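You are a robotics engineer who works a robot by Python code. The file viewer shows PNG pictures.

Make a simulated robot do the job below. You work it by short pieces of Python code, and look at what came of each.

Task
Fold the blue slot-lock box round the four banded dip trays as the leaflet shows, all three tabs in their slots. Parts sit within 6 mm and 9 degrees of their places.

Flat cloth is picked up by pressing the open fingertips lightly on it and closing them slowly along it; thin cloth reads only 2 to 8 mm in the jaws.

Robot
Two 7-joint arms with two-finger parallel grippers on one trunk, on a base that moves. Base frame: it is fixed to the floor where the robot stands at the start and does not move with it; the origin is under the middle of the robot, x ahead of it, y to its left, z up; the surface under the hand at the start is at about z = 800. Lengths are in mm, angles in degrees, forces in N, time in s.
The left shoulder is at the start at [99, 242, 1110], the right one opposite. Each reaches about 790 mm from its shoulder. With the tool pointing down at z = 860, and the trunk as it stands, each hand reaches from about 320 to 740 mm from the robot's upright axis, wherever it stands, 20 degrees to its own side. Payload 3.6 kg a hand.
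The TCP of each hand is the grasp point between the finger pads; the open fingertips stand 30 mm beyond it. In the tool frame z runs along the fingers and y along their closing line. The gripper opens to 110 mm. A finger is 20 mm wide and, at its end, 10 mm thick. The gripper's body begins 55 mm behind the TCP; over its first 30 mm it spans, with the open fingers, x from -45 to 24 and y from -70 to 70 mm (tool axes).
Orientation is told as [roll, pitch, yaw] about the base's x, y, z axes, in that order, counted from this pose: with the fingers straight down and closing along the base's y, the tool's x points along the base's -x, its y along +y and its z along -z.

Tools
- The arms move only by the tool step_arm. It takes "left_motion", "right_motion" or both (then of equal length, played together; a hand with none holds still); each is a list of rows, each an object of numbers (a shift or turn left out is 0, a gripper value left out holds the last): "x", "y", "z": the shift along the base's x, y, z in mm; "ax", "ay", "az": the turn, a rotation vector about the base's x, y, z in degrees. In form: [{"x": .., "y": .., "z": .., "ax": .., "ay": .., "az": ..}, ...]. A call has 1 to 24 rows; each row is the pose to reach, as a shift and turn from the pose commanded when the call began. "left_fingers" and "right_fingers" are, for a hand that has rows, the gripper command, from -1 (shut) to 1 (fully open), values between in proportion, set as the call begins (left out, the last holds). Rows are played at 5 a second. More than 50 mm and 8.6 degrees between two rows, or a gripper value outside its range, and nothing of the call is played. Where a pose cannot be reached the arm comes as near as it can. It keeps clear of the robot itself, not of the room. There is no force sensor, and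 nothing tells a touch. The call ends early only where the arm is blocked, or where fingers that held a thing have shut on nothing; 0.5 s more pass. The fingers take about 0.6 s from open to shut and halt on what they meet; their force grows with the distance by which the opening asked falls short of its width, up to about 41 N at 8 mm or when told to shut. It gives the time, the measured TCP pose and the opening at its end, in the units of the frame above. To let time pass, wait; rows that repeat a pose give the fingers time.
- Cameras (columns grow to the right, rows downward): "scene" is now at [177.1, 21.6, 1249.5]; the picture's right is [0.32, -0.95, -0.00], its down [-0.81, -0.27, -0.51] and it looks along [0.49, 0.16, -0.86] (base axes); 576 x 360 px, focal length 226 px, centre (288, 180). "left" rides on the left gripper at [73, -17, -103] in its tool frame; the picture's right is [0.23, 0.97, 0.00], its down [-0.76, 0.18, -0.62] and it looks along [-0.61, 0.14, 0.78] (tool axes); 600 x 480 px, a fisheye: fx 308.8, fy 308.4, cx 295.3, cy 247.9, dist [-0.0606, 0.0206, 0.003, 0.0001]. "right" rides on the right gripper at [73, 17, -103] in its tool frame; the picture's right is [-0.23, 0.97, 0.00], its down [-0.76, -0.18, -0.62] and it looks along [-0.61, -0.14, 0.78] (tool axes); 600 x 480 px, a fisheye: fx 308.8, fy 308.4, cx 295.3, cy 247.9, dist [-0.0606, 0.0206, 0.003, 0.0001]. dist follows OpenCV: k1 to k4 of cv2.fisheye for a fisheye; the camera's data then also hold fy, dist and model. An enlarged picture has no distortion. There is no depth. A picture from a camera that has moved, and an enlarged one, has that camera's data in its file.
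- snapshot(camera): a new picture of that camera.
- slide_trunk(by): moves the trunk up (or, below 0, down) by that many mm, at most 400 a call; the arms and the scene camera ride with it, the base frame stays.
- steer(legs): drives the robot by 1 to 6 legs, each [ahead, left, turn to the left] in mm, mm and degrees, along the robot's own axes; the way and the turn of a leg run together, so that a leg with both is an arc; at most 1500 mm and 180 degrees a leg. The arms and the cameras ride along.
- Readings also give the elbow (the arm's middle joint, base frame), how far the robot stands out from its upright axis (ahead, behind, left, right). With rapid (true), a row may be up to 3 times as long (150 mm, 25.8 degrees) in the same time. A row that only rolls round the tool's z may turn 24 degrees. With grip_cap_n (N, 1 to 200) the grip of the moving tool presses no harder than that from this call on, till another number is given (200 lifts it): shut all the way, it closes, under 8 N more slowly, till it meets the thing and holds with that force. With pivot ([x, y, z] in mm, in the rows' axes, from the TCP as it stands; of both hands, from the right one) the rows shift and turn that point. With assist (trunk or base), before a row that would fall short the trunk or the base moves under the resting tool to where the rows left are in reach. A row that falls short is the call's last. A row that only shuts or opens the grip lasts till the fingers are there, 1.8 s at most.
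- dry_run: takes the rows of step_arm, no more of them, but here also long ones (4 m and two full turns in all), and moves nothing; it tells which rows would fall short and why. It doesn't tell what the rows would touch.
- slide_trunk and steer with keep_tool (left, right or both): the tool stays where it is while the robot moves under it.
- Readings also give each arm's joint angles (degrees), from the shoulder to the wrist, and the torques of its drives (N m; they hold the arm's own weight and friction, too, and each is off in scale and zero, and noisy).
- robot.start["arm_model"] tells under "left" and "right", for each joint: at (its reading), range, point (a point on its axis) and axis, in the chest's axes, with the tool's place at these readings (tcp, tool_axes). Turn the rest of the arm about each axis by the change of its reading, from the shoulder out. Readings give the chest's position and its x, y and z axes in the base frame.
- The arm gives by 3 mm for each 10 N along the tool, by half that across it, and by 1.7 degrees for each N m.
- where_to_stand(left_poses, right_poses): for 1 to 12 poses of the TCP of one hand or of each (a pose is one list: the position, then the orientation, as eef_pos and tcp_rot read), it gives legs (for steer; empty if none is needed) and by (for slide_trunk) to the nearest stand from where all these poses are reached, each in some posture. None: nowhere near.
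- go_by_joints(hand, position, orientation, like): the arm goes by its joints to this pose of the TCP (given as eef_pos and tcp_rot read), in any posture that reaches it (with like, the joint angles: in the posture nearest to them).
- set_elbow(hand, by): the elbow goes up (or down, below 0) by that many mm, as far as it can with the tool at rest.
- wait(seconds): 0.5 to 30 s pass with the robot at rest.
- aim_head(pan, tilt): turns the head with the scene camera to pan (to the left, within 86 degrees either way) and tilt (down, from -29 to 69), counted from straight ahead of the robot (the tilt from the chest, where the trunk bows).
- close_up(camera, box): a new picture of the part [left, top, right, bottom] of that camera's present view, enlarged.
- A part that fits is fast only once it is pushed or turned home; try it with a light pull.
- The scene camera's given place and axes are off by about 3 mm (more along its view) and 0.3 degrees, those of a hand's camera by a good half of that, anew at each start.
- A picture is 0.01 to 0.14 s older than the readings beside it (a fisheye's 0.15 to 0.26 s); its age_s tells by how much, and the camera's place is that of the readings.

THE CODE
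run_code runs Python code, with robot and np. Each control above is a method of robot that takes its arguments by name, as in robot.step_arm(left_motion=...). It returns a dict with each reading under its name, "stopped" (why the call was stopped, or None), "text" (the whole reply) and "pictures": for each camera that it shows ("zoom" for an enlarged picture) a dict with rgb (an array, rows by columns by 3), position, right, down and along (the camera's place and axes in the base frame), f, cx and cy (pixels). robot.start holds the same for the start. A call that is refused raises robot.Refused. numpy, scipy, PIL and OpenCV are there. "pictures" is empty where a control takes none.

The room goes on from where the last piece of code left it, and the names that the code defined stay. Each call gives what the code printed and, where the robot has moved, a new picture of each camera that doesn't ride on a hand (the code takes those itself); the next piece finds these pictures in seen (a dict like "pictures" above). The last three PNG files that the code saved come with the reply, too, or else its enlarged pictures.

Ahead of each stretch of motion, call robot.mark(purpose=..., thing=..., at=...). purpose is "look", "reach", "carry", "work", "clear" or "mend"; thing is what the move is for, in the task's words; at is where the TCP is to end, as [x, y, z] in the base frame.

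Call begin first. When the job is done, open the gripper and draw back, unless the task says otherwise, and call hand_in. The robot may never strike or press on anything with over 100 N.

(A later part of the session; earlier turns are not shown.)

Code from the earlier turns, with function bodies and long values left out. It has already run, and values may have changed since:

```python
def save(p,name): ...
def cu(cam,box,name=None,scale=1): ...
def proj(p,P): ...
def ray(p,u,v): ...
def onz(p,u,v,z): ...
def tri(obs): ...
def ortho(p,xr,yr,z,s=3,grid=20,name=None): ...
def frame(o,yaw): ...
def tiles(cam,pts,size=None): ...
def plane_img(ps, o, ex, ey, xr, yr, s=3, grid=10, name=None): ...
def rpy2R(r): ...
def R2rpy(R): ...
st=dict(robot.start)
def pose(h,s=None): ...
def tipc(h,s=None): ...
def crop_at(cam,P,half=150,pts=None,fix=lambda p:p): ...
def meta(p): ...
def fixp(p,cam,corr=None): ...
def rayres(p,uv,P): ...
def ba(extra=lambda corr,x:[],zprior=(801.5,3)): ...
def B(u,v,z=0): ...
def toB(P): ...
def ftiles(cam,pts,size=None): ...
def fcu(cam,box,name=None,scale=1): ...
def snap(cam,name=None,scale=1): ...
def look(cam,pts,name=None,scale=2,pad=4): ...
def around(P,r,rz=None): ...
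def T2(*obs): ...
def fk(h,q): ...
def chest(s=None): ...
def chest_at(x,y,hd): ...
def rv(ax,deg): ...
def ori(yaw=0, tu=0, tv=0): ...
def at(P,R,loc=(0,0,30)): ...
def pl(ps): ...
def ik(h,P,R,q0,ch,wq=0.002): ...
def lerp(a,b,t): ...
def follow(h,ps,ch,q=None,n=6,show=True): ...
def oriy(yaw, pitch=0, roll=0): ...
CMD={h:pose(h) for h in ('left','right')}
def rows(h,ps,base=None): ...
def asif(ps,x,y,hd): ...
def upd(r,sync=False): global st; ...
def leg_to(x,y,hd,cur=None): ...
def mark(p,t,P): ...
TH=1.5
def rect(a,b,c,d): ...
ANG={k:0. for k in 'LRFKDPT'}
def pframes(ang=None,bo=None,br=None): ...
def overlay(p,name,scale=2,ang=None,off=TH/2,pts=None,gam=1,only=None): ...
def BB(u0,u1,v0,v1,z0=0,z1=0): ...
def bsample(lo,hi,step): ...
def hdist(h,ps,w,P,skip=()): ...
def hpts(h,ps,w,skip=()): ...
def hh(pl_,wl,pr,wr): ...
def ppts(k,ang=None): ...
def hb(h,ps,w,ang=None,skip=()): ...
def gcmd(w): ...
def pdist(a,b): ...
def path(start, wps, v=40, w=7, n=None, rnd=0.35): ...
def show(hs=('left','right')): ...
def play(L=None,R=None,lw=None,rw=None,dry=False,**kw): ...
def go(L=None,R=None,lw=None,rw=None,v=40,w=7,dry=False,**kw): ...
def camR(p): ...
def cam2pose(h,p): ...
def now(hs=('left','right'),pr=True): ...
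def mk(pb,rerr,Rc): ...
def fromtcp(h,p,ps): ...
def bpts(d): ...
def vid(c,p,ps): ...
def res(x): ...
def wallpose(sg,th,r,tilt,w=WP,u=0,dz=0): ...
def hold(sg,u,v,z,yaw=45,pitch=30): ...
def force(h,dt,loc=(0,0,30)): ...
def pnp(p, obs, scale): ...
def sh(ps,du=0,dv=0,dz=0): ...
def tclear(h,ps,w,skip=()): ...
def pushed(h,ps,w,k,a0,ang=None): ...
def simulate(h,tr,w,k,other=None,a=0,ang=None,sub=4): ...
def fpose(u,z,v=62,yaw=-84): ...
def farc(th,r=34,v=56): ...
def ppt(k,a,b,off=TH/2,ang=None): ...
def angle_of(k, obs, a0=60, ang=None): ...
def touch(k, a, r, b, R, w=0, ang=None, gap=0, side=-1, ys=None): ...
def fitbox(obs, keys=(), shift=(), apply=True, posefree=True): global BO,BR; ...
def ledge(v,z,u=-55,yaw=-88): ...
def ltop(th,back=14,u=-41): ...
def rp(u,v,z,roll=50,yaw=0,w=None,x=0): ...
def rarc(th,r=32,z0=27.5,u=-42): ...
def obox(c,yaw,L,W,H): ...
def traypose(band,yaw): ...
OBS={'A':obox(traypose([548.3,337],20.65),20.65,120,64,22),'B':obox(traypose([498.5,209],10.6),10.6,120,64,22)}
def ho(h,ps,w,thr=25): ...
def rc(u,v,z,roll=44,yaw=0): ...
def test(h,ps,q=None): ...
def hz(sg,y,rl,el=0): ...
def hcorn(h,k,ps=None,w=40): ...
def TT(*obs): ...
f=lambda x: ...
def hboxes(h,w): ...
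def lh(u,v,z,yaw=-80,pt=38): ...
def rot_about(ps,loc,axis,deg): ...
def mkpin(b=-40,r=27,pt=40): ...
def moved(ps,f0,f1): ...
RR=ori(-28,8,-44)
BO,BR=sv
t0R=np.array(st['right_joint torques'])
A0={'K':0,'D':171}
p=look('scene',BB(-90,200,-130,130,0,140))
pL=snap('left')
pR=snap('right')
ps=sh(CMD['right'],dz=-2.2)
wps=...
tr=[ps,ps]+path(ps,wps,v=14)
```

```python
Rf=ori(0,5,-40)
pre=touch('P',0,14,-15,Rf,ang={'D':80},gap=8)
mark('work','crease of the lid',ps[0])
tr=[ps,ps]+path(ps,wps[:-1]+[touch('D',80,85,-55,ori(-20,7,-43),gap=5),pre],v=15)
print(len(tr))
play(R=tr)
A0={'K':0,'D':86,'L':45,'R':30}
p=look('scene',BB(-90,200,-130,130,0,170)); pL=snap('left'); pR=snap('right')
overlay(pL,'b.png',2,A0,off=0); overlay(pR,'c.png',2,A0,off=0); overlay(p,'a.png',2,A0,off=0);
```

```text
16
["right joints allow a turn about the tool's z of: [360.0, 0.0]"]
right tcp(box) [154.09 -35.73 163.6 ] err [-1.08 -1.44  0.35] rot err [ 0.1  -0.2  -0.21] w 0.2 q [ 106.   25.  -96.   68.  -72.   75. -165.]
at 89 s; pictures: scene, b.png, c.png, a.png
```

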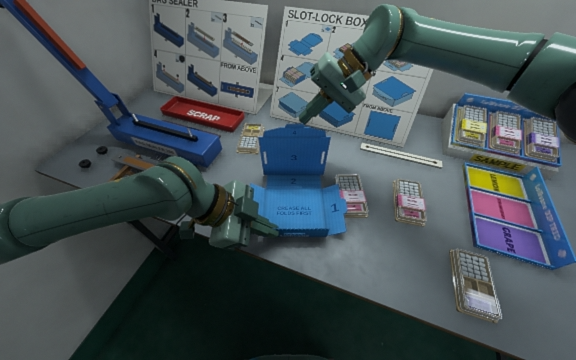

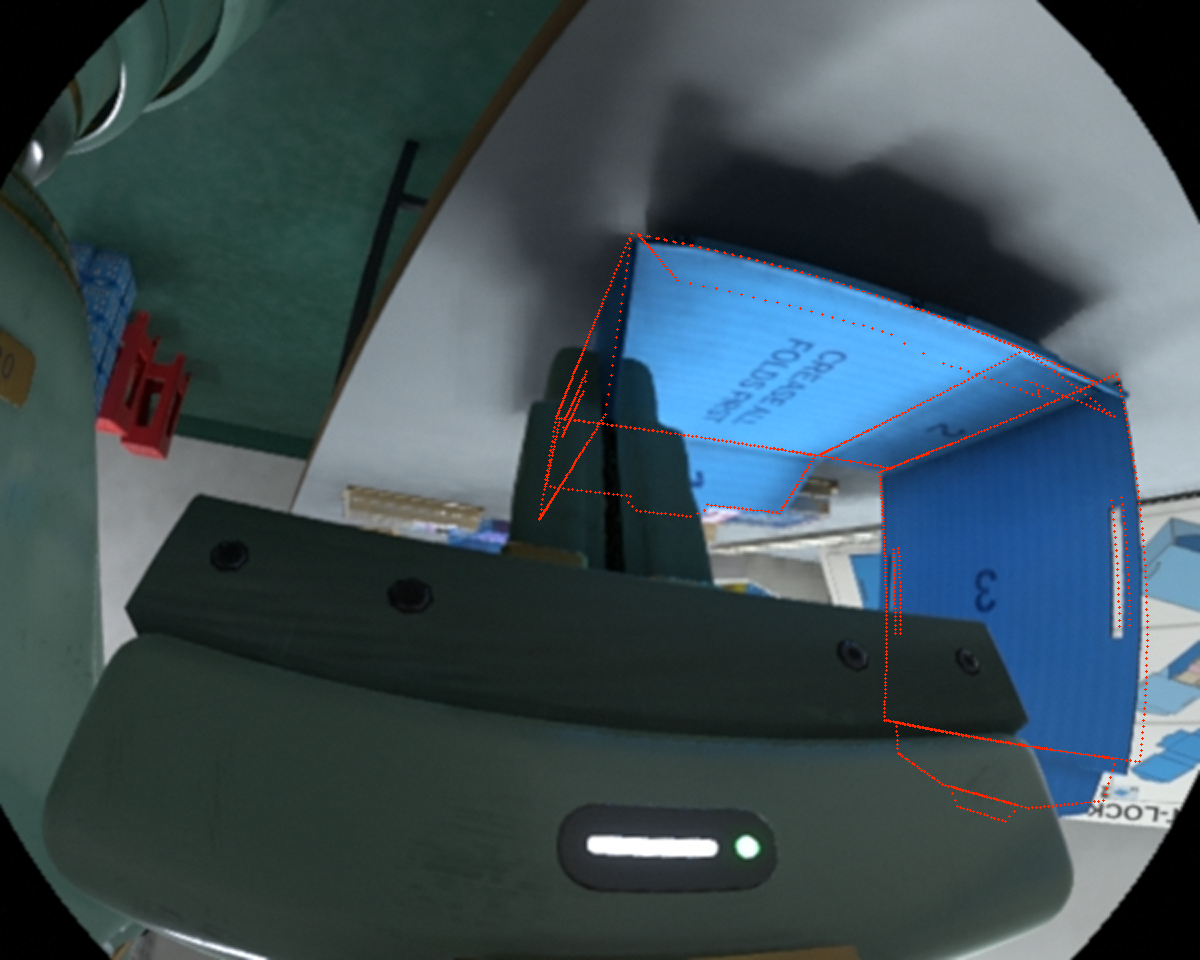

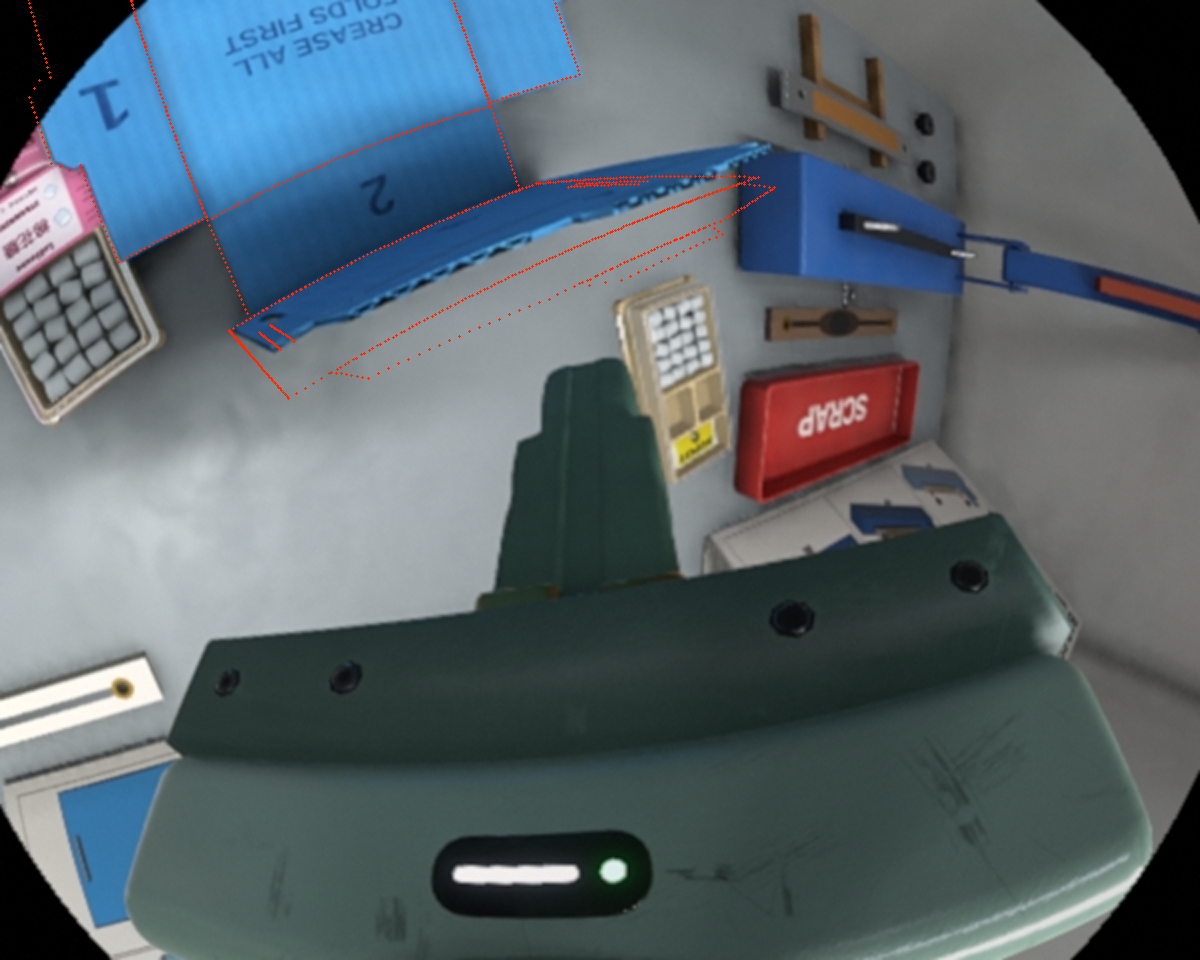

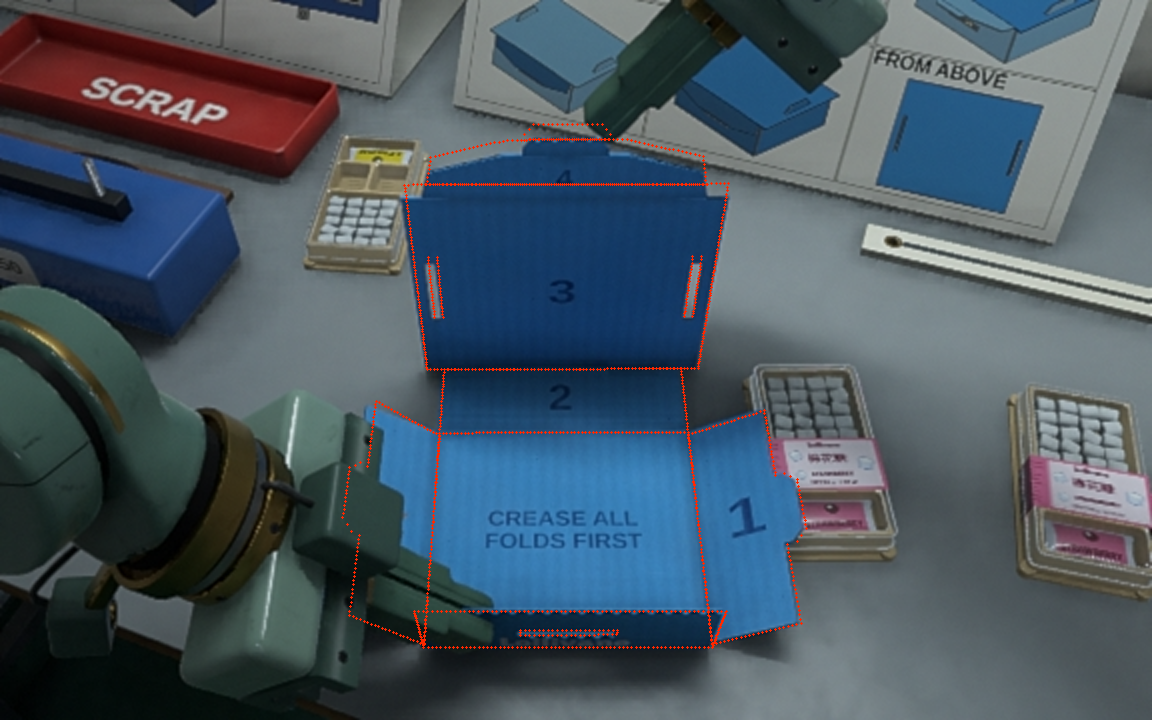

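```python
print(angle_of('D',[(pR,2,(131.1,79.1,0),(770,146)),(pR,2,(131.1,-79.1,0),(272,350))],88))
print(angle_of('D',[(p,2,(131.1,79.1,0),(404,196)),(p,2,(131.1,-79.1,0),(729,195))],88))
ANG.update(D=90,L=33,R=30,K=0)
pinD=at(ppt('D',94,55,0),oriy(-90,55))
c0=CMD['left']; print(toB(c0[0]),toB(pinD[0]))
w1=(c0[0]-c0[1][:,2]*48+np.array([0,0,6]),c0[1])
w2=(pinD[0]-pinD[1][:,2]*62+BR@[-45,0,-5],pinD[1])
w3=(pinD[0]-pinD[1][:,2]*55,pinD[1])
trL=path(c0,[w1,w2,w3,pinD],v=32)
for q in trL: print(toB(q[0]).round(),hb('left',q,22),tclear('left',q,22),ho('left',q,22),hh(q,22,CMD['right'],0))
play(L=trL,dry=True); test('left',[w1,w3,pinD])
```

```text
(np.float64(90.7), 4.9)
(np.float64(89.6), 0.7)
[-66.67  59.28  49.92] [109.3   79.57 111.96]
[-67.  67.  61.] {'F': (10.9, 'f-')} 30.4 {} ((184.8, 'body'), 'f+')
[-68.  84.  84.] {'F': (13.6, 'f-')} 52.8 {} ((192.1, 'body'), 'f+')
[-51.  96. 100.] {} 69.5 {} ((187.1, 'body'), 'f+')
[-26. 103. 109.] {} 79.7 {} ((176.9, 'f+'), 'f+')
[ -1. 111. 118.] {} 90.0 {} ((157.5, 'f+'), 'f+')
[ 24. 118. 128.] {} 100.4 {} ((140.8, 'f+'), 'f+')
[ 49. 126. 137.] {} 108.2 {} ((128.2, 'f+'), 'f+')
[ 76. 129. 143.] {} 110.3 {} ((116.5, 'f+'), 'f+')
[103. 124. 142.] {} 109.7 {} ((103.6, 'f+'), 'f+')
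[109. 102. 128.] {'D': (11.0, 'f-')} 95.4 {} ((85.4, 'f+'), 'f+')
[109.  87. 117.] {'D': (11.0, 'F-')} 84.8 {} ((76.5, 'f+'), 'f+')
[109.  80. 112.] {'D': (11.0, 'F-')} 79.5 {} ((73.4, 'f+'), 'f+')
12 rows; every row is in reach
left [ 71.  52. -70. 133.  98. -69.   2.] 0.0 0.0 [-175.  483.  205.]
left [ 75.  40. -57.  87. 134. -80. -33.] 0.0 0.0 [-130.  436.  203.]
left [ 72.  34. -58.  86. 127. -76. -33.] 0.0 0.0 [-120.  407.  182.]
at 89 s; pictures: scene
```

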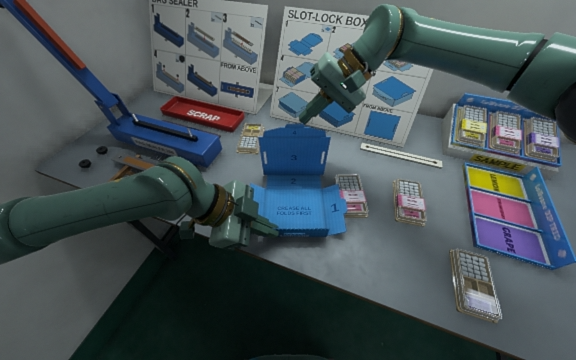

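```python
for k,P in OBS.items(): Q=np.array([toB(x) for x in P]); print(k,Q.min(0).round(),Q.max(0).round())
print([ (j['range']) for j in robot.start['arm_model']['left']['joints']] if 'joints' in robot.start['arm_model']['left'] else robot.start['arm_model']['left'])
def fl(a,r=15,b=-5,tu=0,gap=0): return touch('P',a,r,b,ori(0,tu,-40),gap=gap)
for a,r,tu in ((0,20,8),(20,20,6),(45,18,3),(70,16,0),(90,15,-3),(115,16,-6),(140,14,-10),(160,12,-13),(171,12,-15)):
    q=fl(a,r,tu=tu); 
    o_,F=pframes({'P':a})['P']; C=(np.array([[x_,y_,29.6] for x_ in (-9.7,9.7) for y_ in (-9.3,9.3)])@q[1].T+q[0]-o_)@F
    print(a,toB(q[0]).round(),hb('right',q,0,{'P':a}),hh(pinD,1.3,q,0),hb('left',pinD,1.5,{'P':a}),'contact',C[np.argmax(C[:,2])].round(1))
```

```text
A [  61. -210.    0.] [ 185. -137.   22.]
B [ -43. -317.    0.] [  90. -225.   22.]
sealer [133. 210.   0.] [311. 519.  78.]
bar [ 72. 296.   0.] [173. 479.  25.]
lemon [183.  91.   0.] [308. 164.  22.]
grape [-228. -378.    0.] [ -91. -278.   22.]
display [-139. -583.    0.] [ 143. -370.   80.]
leaflet [ 218. -338.    0.] [414.  78. 344.]
{'at': [-2.95, 130.98, 23.22, 115.82, 153.86, -90.68, 62.27], 'range': [[-66.0, 170.0], [-23.0, 147.0], [-147.0, 147.0], [2.0, 144.0], [-164.0, 164.0], [-164.0, 164.0], [-172.0, 172.0]], 'point': [[19.3, 173.5, 0.2], [19.3, 241.6, 0.2], [22.4, 312.2, 61.5], [56.9, 469.6, 211.9], [145.7, 434.3, 226.7], [307.3, 324.4, 215.0], [319.5, 324.4, 161.4]], 'axis': [[0.0, -1.0, -0.0001], [0.9987, 0.0, -0.0509], [-0.0333, -0.7549, -0.655], [0.3585, 0.6027, -0.7129], [-0.8253, 0.5615, 0.0597], [-0.8579, -0.4039, 0.3175], [-0.222, -0.0004, 0.975]], 'slides': [False, False, False, False, False, False, False], 'tcp': [349.5, 324.4, 29.8], 'tool_axes': [[-0.975, -0.0011, -0.222], [-0.0011, 1.0, 0.0001],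 [0.222, 0.0004, -0.975]]}
0 [124. -24. 175.] {'D': (14.9, 'f-'), 'P': (0.5, 'f-'), 'T': (1.8, 'f+')} ((72.1, 'f+'), 'f+') {'D': (0.7, 'f+'), 'P': (12.8, 'F-')} contact [ 15.7 -12.4  -0.7]
20 [116. -24. 178.] {'P': (0.8, 'f-'), 'T': (3.2, 'f-')} ((73.9, 'f+'), 'f+') {'D': (0.7, 'f+'), 'P': (12.8, 'F-')} contact [ 19.2 -12.4  -0.7]
45 [106. -24. 176.] {'D': (14.1, 'f-'), 'P': (0.9, 'f-'), 'T': (3.2, 'f-')} ((72.6, 'f+'), 'f+') {'D': (0.7, 'f+'), 'P': (12.8, 'F-')} contact [ 21.4 -12.4  -0.7]
70 [ 97. -24. 169.] {'D': (8.1, 'f-'), 'P': (0.7, 'f-'), 'T': (2.1, 'f-')} ((68.1, 'f-'), 'f+') {'D': (0.7, 'f+'), 'P': (12.8, 'F-')} contact [ 23.2 -12.4  -0.8]
90 [ 93. -24. 162.] {'D': (4.8, 'f-'), 'P': (0.8, 'f-'), 'T': (0.9, 'f-')} ((63.1, 'f-'), 'f+') {'D': (0.7, 'f+'), 'P': (12.8, 'F-')} contact [ 24.4 -12.4  -0.7]
115 [ 88. -24. 156.] {'D': (7.9, 'f-'), 'P': (0.9, 'f-'), 'T': (5.4, 'f-')} ((60.1, 'f-'), 'f+') {'D': (0.7, 'f+'), 'P': (10.0, 'F-')} contact [  8.7 -12.4  -0.7]
140 [ 88. -24. 151.] {'D': (6.7, 'f-'), 'P': (0.9, 'f-'), 'T': (9.6, 'f-')} ((57.0, 'f-'), 'f+') {'D': (0.7, 'f+'), 'P': (5.4, 'f-')} contact [ 10.2 -12.4  -0.7]
160 [ 89. -24. 147.] {'D': (4.3, 'f-'), 'P': (0.7, 'f-'), 'T': (11.4, 'f-')} ((54.7, 'f-'), 'f+') {'D': (0.7, 'f+'), 'P': (3.1, 'f-')} contact [ 11.5 -12.4  -0.8]
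171 [ 90. -24. 144.] {'D': (2.6, 'f-'), 'P': (0.9, 'f-'), 'T': (10.8, 'f-')} ((53.2, 'f-'), 'f+') {'D': (0.7, 'f+'), 'P': (2.5, 'f-')} contact [ 13.2 -12.4  -0.7]
at 89 s; pictures: none, as the robot has not moved
```

```python
mark('reach','left edge of the lid',pinD[0])
play(L=[c0]+trL,lw=22,grip_cap_n=200)
p=look('scene',BB(-90,200,-130,130,0,170)); pL=snap('left'); pR=snap('right')
overlay(pL,'b.png',2,off=0); overlay(pR,'c.png',2,off=0); overlay(p,'a.png',2,off=0);
```

```text
["left joints allow a turn about the tool's z of: [150.0, -230.0]"]
left tcp(box) [109.09  78.6  111.6 ] err [-0.21 -0.97 -0.36] rot err [ 0.1   0.06 -0.28] w 22.7 q [ 75.  35. -63.  86. 129. -72. -35.]
at 92 s; pictures: scene, b.png, c.png, a.png
```

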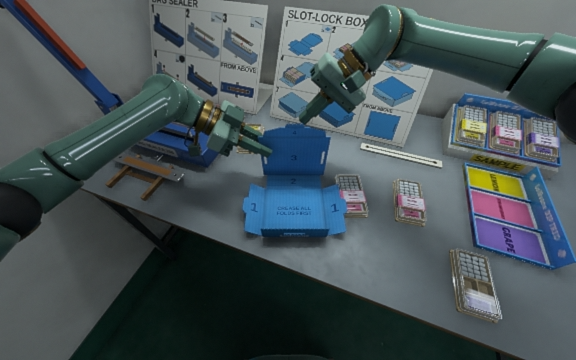

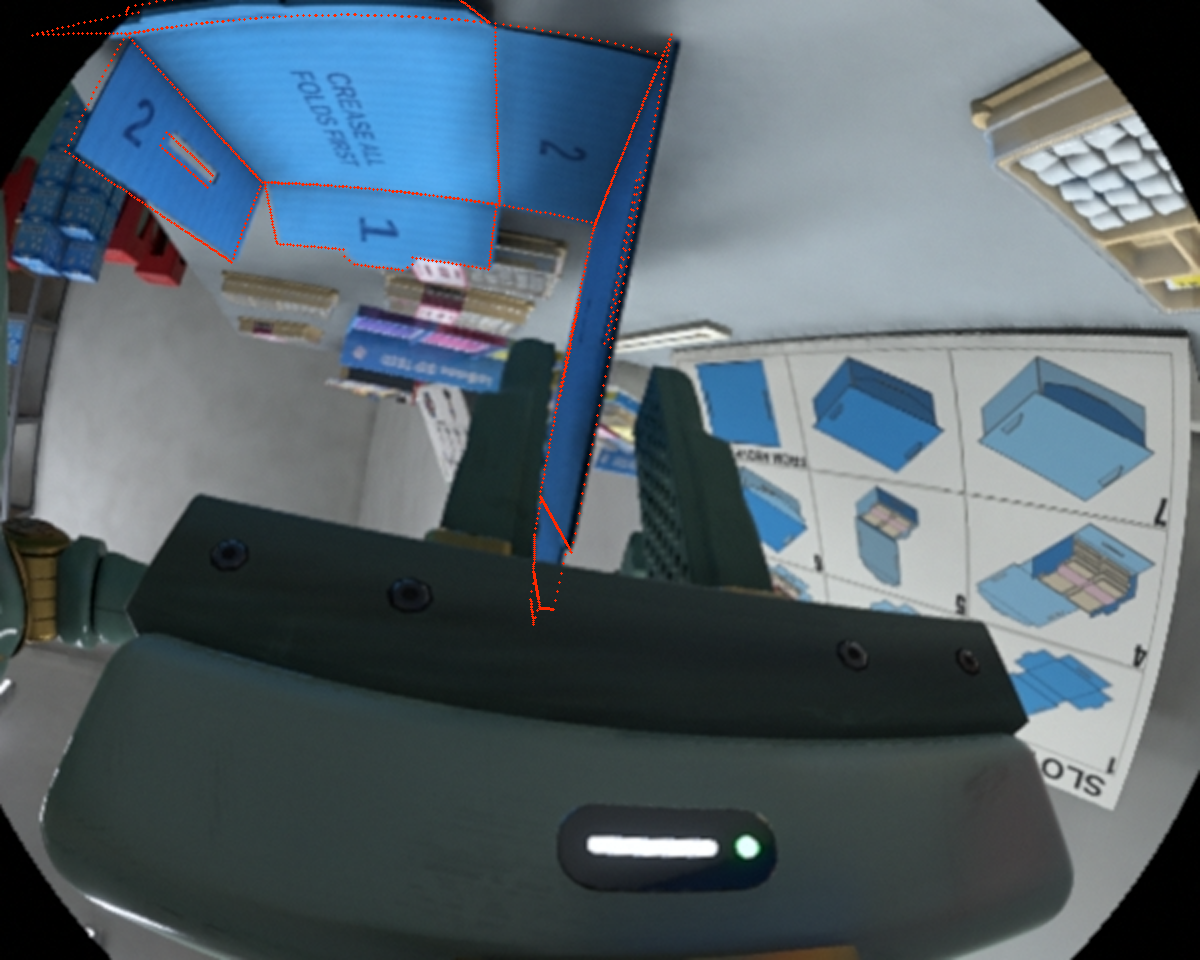

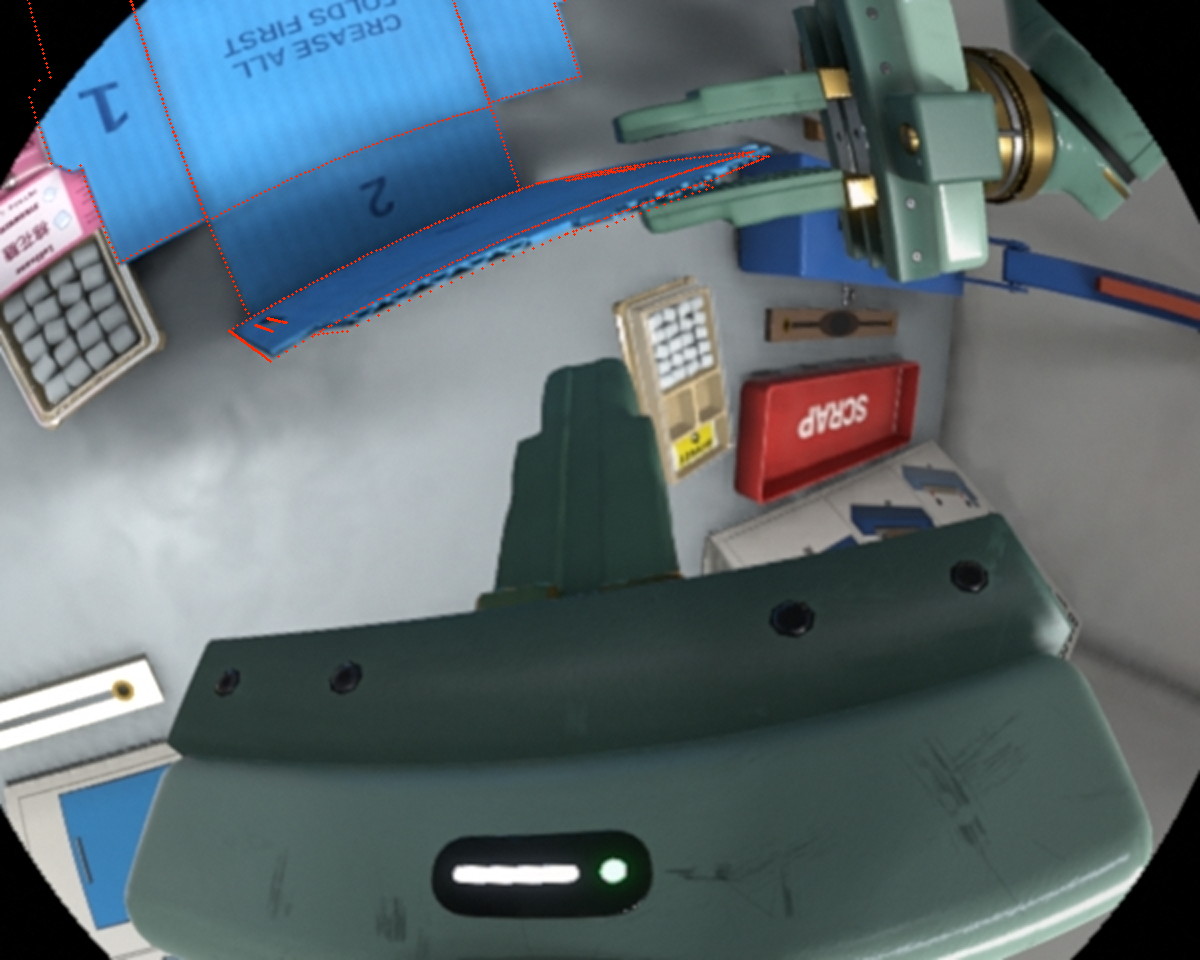

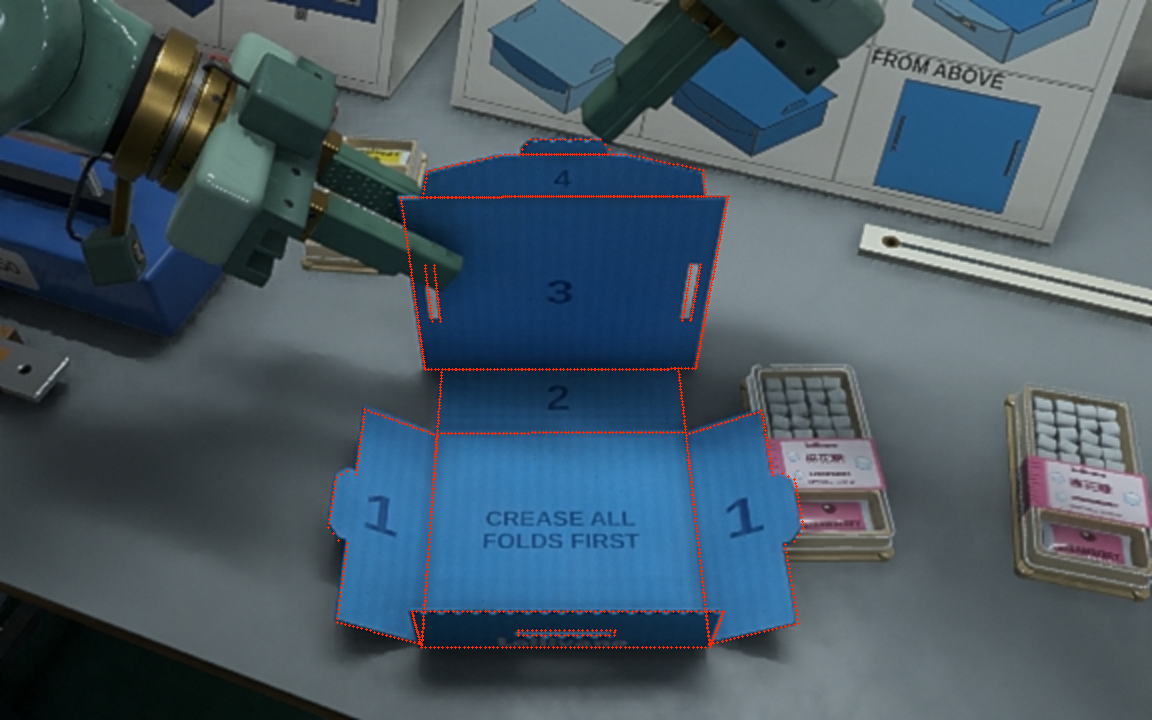

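```python
wf=[fl(0,20,tu=8,gap=3)]+[fl(a,r,tu=tu) for a,r,tu in ((20,20,7),(45,17,6),(70,15,4),(90,17,-2),(112,21,-7),(135,19,-10))]
mark('work','crease of the front flap',wf[-1][0])
play(L=[CMD['left']],lw=0)
t0R=np.array(st['right_joint torques'])
tr=path(CMD['right'],wf,v=8,w=4)
print(len(tr))
play(R=tr)
print(force('right',np.array(st['right_joint torques'])-t0R)); show(['left'])
A0={'P':135}
p=look('scene',BB(-90,200,-130,130,0,170)); pL=snap('left'); pR=snap('right')
overlay(pL,'b.png',2,A0,off=0); overlay(pR,'c.png',2,A0,off=0); overlay(p,'a.png',2,A0,off=0);
```

```text
["left joints allow a turn about the tool's z of: [150.0, -230.0]"]
left tcp(box) [110.81  78.02 111.4 ] err [ 1.51 -1.55 -0.56] rot err [ 0.    0.06 -0.08] w 1.4 q [ 75.  35. -63.  86. 129. -72. -35.]
14
["right joints allow a turn about the tool's z of: [360.0, -30.0]"]
right tcp(box) [ 84.73 -23.8  155.8 ] err [0.61 0.49 7.  ] rot err [ 0.39 -0.9  -0.43] w 0.2 q [ 109.   37. -101.  102.  -87.   49. -138.]
(array([ -2.18,   3.36, -14.29]), array([-1.75,  0.91,  1.1 ,  0.23, -0.05, -0.02,  0.06]))
left tcp(box) [107.56  78.87 110.2 ] err [-1.74 -0.7  -1.76] rot err [ 0.19 -0.41 -0.93] w 1.4 q [ 74.  35. -63.  86. 129. -72. -36.]
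at 95 s; pictures: scene, b.png, c.png, a.png
```

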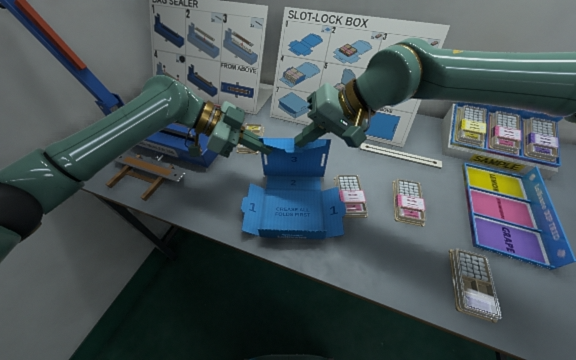

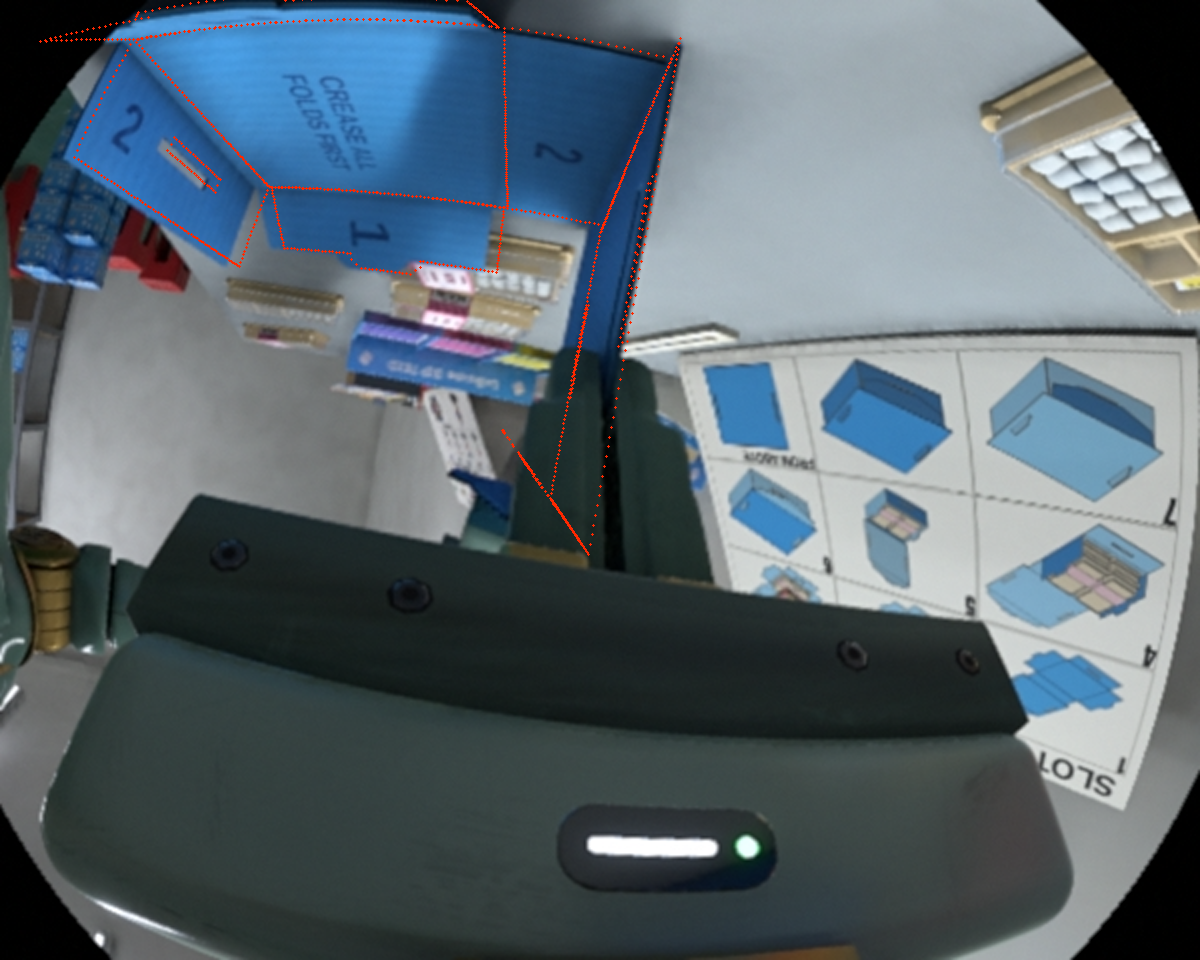

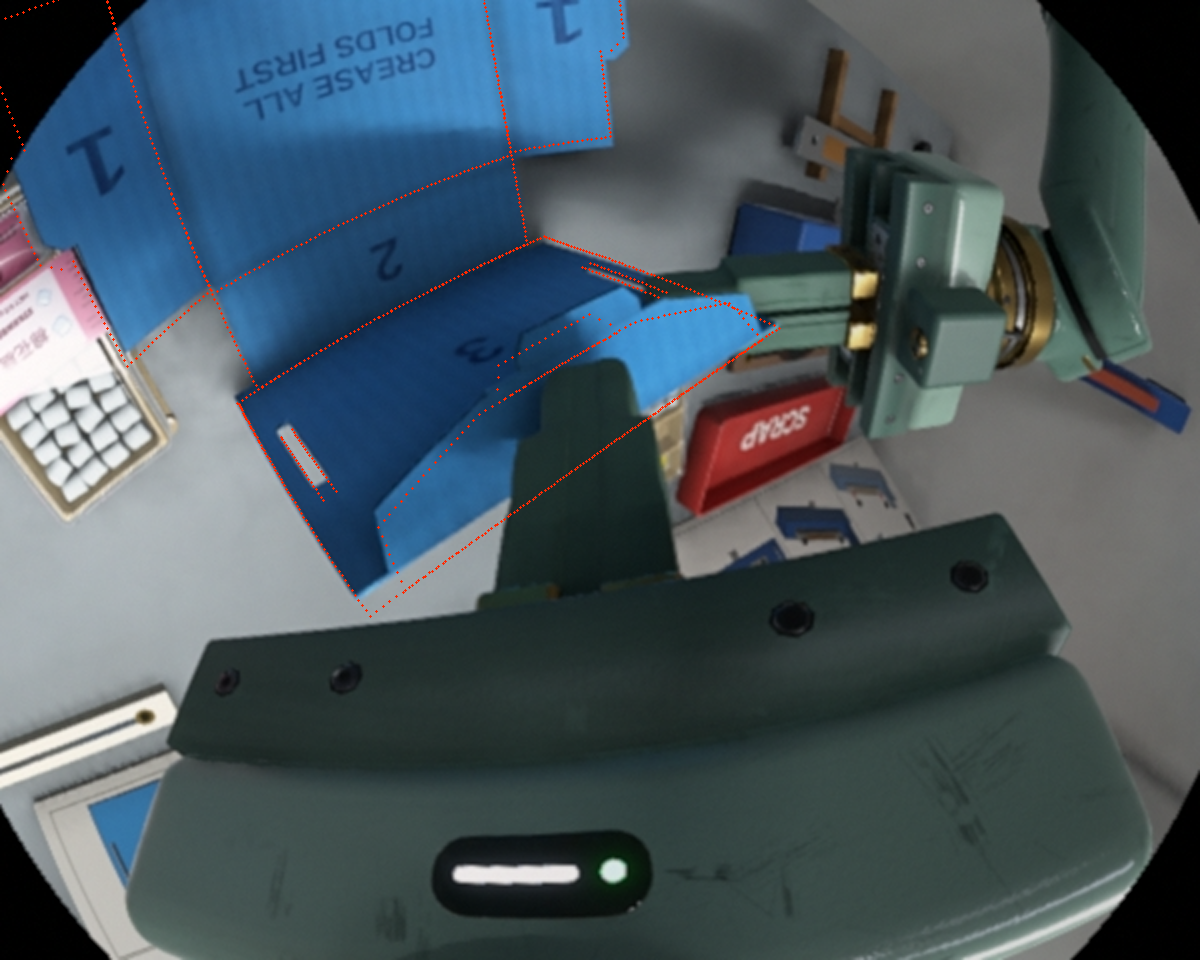

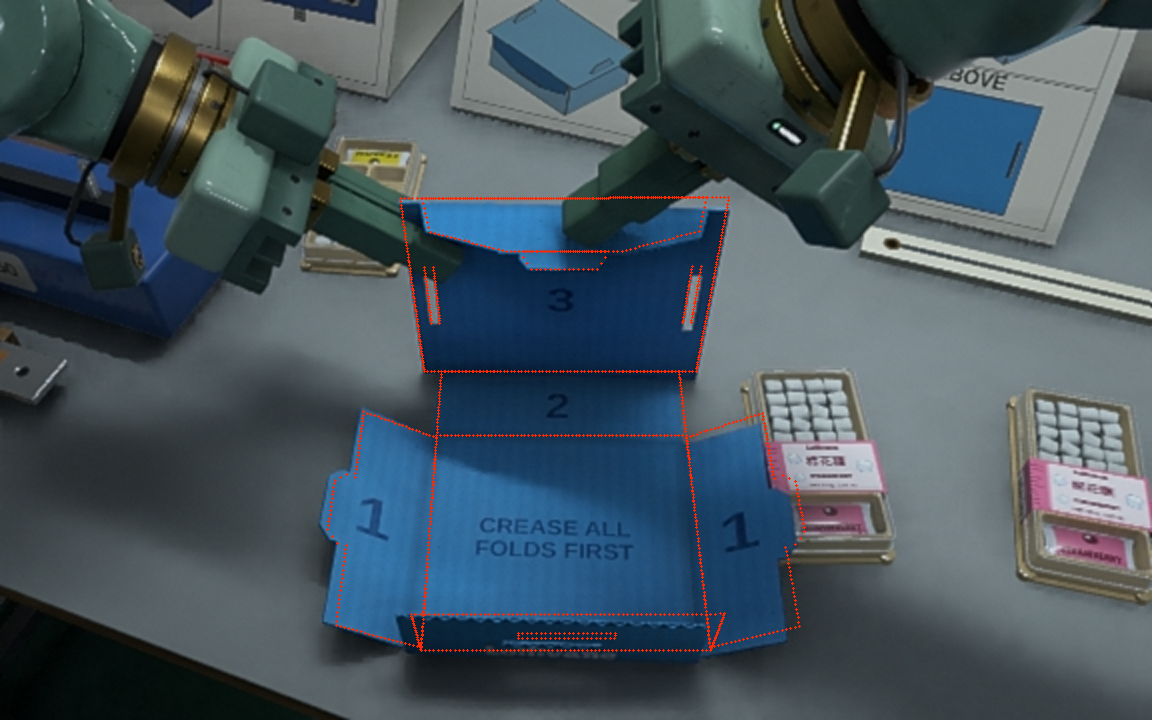

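```python
Rf2=ori(0,-10,-40)
cl=np.array([-9.7,-9.3,29.6]); print(toB(CMD['right'][0]+CMD['right'][1]@cl),toB(pose('right')[0]+pose('right')[1]@cl))
def fc(u,z,v=-8): return at(B(u,v,z),Rf2,cl)
tr=[fc(95,126,-11),fc(91,124,-10),fc(91,119,-9),fc(95,115),fc(101,113),fc(106,112.5),fc(109,112.5)]
mark('work','crease of the front flap',tr[-1][0])
play(R=tr)
print(force('right',np.array(st['right_joint torques'])-t0R)); show(['left'])
A0={'P':171}
p=look('scene',BB(-90,200,-130,130,0,170)); pL=snap('left'); pR=snap('right')
overlay(pL,'b.png',2,A0,off=0); overlay(pR,'c.png',2,A0,off=0); overlay(p,'a.png',2,A0,off=0);
```

```text
[ 98.65 -12.38 122.26] [ 99.77 -11.83 129.58]
["right joints allow a turn about the tool's z of: [360.0, -30.0]"]
right tcp(box) [ 93.84 -21.31 138.9 ] err [-0.64 -1.41 -0.13] rot err [-0.1   0.1  -0.12] w 0.2 q [ 107.   35. -101.   99.  -86.   49. -141.]
(array([ 4.42,  4.49, -3.98]), array([-1.25,  1.25,  0.85,  0.95, -0.21, -0.08, -0.03]))
left tcp(box) [111.12  79.64 111.2 ] err [ 1.82  0.07 -0.76] rot err [ 0.3  -0.06  0.38] w 1.4 q [ 75.  35. -63.  86. 128. -72. -34.]
at 97 s; pictures: scene, b.png, c.png, a.png
```

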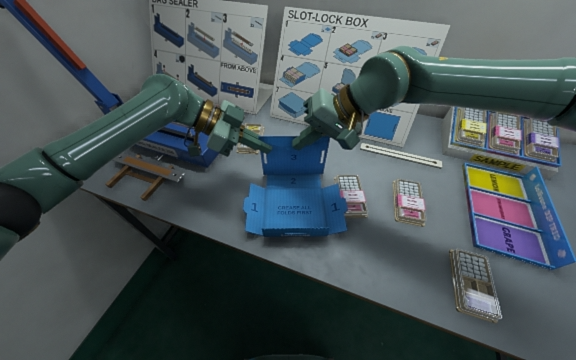

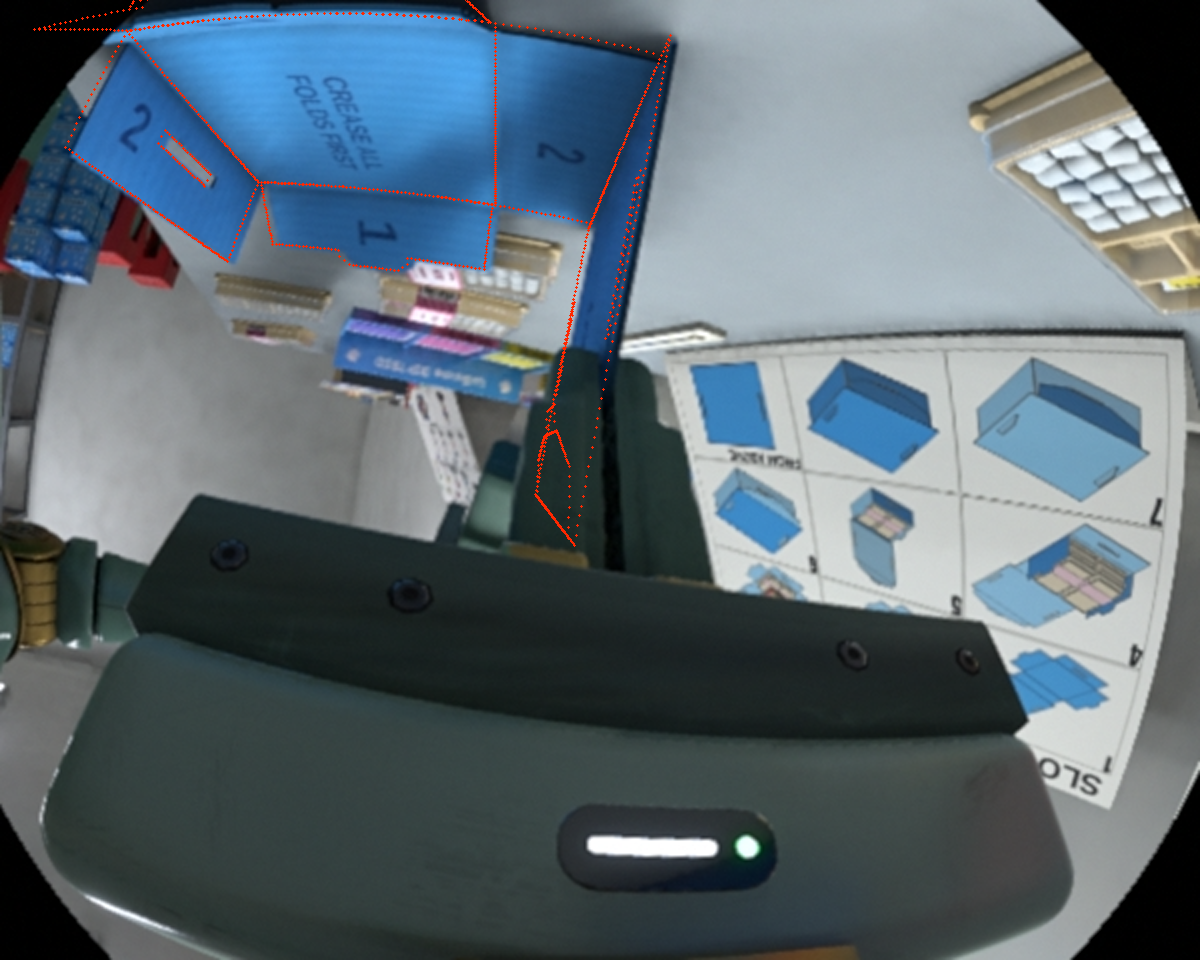

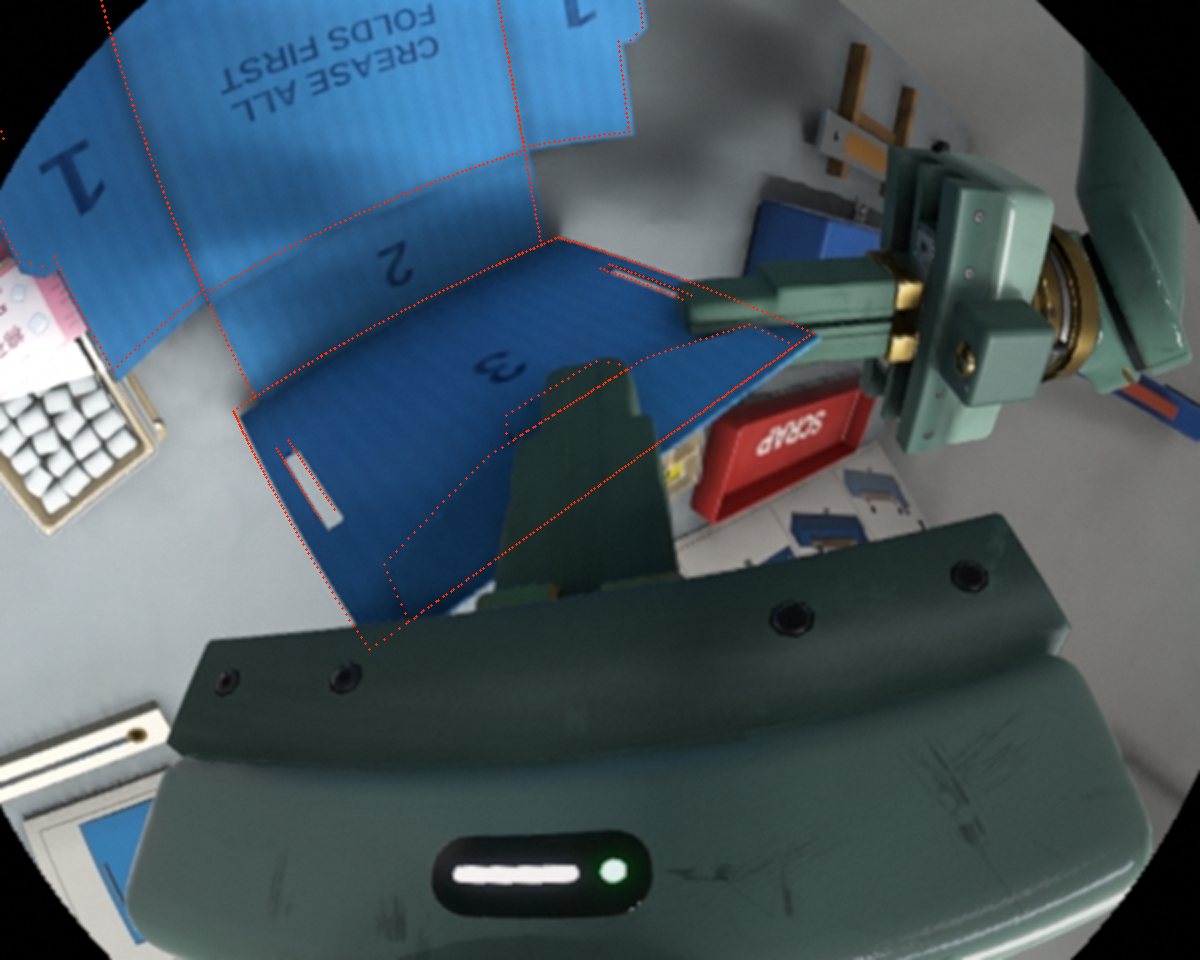

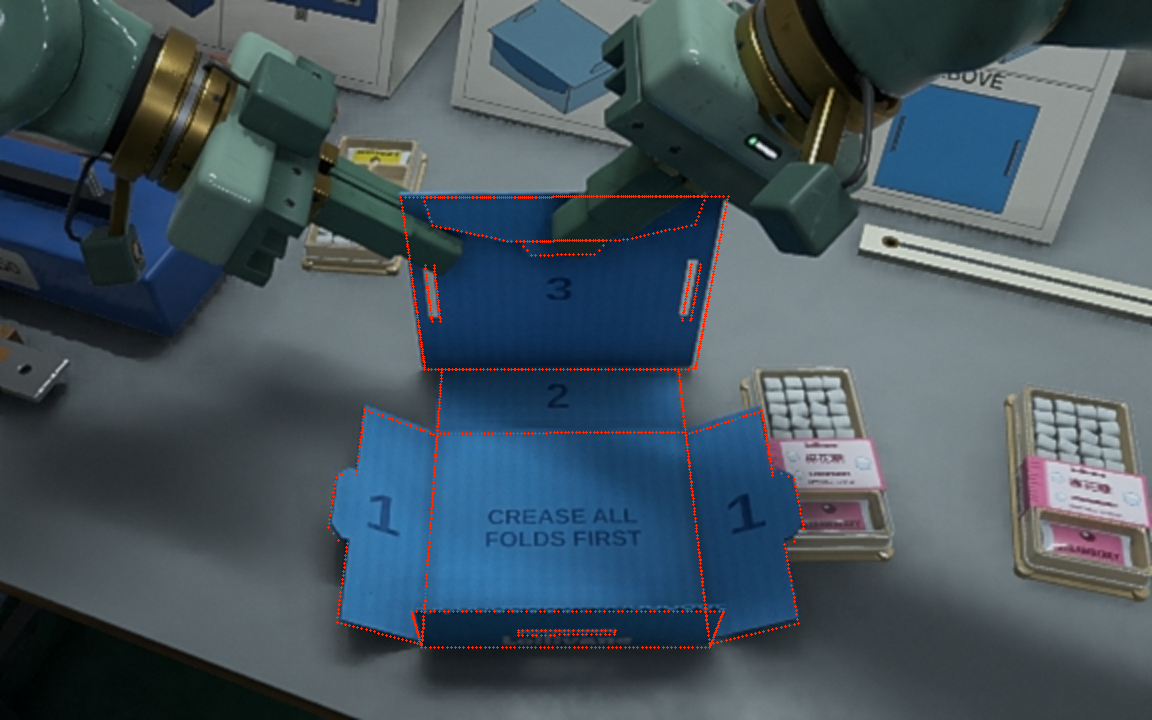

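```python
Af={'D':90,'P':89}
for y,rl in ((20,0),(30,0),(45,0),(20,-45),(20,-90),(35,-90)):
    Rt=hz(-1,y,rl); print(y,rl,round(pdist(CMD['right'],(CMD['right'][0],Rt))[1]),(BR.T@Rt).T.round(2).tolist())
    test('right',[at(B(66,0,150),Rt),at(B(80,0,118),Rt)])
for y,rl in ((15,0),(25,0),(35,0)):
    Rl=hz(1,y,rl); print('L',y,rl,round(pdist(CMD['left'],(CMD['left'][0],Rl))[1]))
    q=at(B(96,40,131.85),Rl); test('left',[sh(q,-15,55,0),q]); print(hb('left',q,1.5,Af),ho('left',q,1.5))
```

```text
20 0 53 [[-0.94, 0.34, 0.0], [0.0, 0.0, 1.0], [0.34, 0.94, -0.0]]
right [  51.   44.  -56.  112.  -62.   19. -161.] 0.0 0.0 [-195. -428.  132.]
right [  42.   36.  -44.  105.  -72.   31. -165.] 0.0 0.0 [-213. -395.   89.]
30 0 56 [[-0.87, 0.5, 0.0], [0.0, 0.0, 1.0], [0.5, 0.87, -0.0]]
right [  47.   44.  -54.  119. -128.   11.  -95.] 0.0 0.0 [-209. -426.  119.]
right [  53.   45.  -65.  112. -121.    0.  -95.] 0.0 0.0 [-195. -428.  133.]
45 0 64 [[-0.71, 0.71, 0.0], [0.0, 0.0, 1.0], [0.71, 0.71, -0.0]]
right [  23.   22.  -31.  127. -162.   36.  -98.] 0.0 0.0 [-281. -333.   25.]
right [  19.   18.  -28.  120. -150.   32. -114.] 0.0 0.0 [-297. -309.   13.]
20 -45 79 [[-0.66, 0.24, 0.71], [0.66, -0.24, 0.71], [0.34, 0.94, -0.0]]
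right [  57.   47.  -64.  112.  -45.   15. -128.] 0.0 0.0 [-185. -437.  153.]
right [  52.   42.  -59.  105.  -47.   21. -135.] 0.0 0.0 [-191. -419.  127.]
20 -90 116 [[-0.0, 0.0, 1.0], [0.94, -0.34, 0.0], [0.34, 0.94, -0.0]]
right [ 62.  48. -70. 112. -25.  12. -99.] 0.0 0.0 [-177. -441.  169.]
right [  58.   45.  -67.  105.  -27.   18. -105.] 0.0 0.0 [-180. -427.  147.]
35 -90 123 [[-0.0, 0.0, 1.0], [0.82, -0.57, 0.0], [0.57, 0.82, -0.0]]
right [ 62.  49. -75. 122. -29. -18. -83.] 0.0 0.0 [-180. -443.  168.]
right [ 54.  45. -69. 116. -37. -11. -83.] 0.0 0.0 [-191. -430.  138.]
L 15 0 100
left [ 48.  47. -48. 101. 154. -42.  15.] 0.0 0.0 [-215.  471.  136.]
left [ 49.  37. -48.  98. 140. -39.  24.] 0.0 0.0 [-190.  428.  112.]
{'D': (3.7, 'f+'), 'P': (0.4, 'f-')} {}
L 25 0 104
left [ 46.  51. -51. 110. 148. -22.  10.] 0.0 0.0 [-230.  484.  141.]
left [ 52.  43. -58. 107. 135. -16.  19.] 0.0 0.0 [-194.  451.  131.]
{'D': (4.2, 'f+'), 'P': (0.4, 'f-')} {}
L 35 0 109
left [ 46.  53. -56. 117. 144.  -2.   3.] 0.0 0.0 [-236.  492.  148.]
left [ 59.  46. -70. 114. 137.   8.   7.] 0.0 0.0 [-186.  463.  153.]
{'D': (5.3, 'f+'), 'P': (0.4, 'f-'), 'T': (14.8, 'f-')} {}
at 97 s; pictures: none, as the robot has not moved
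```

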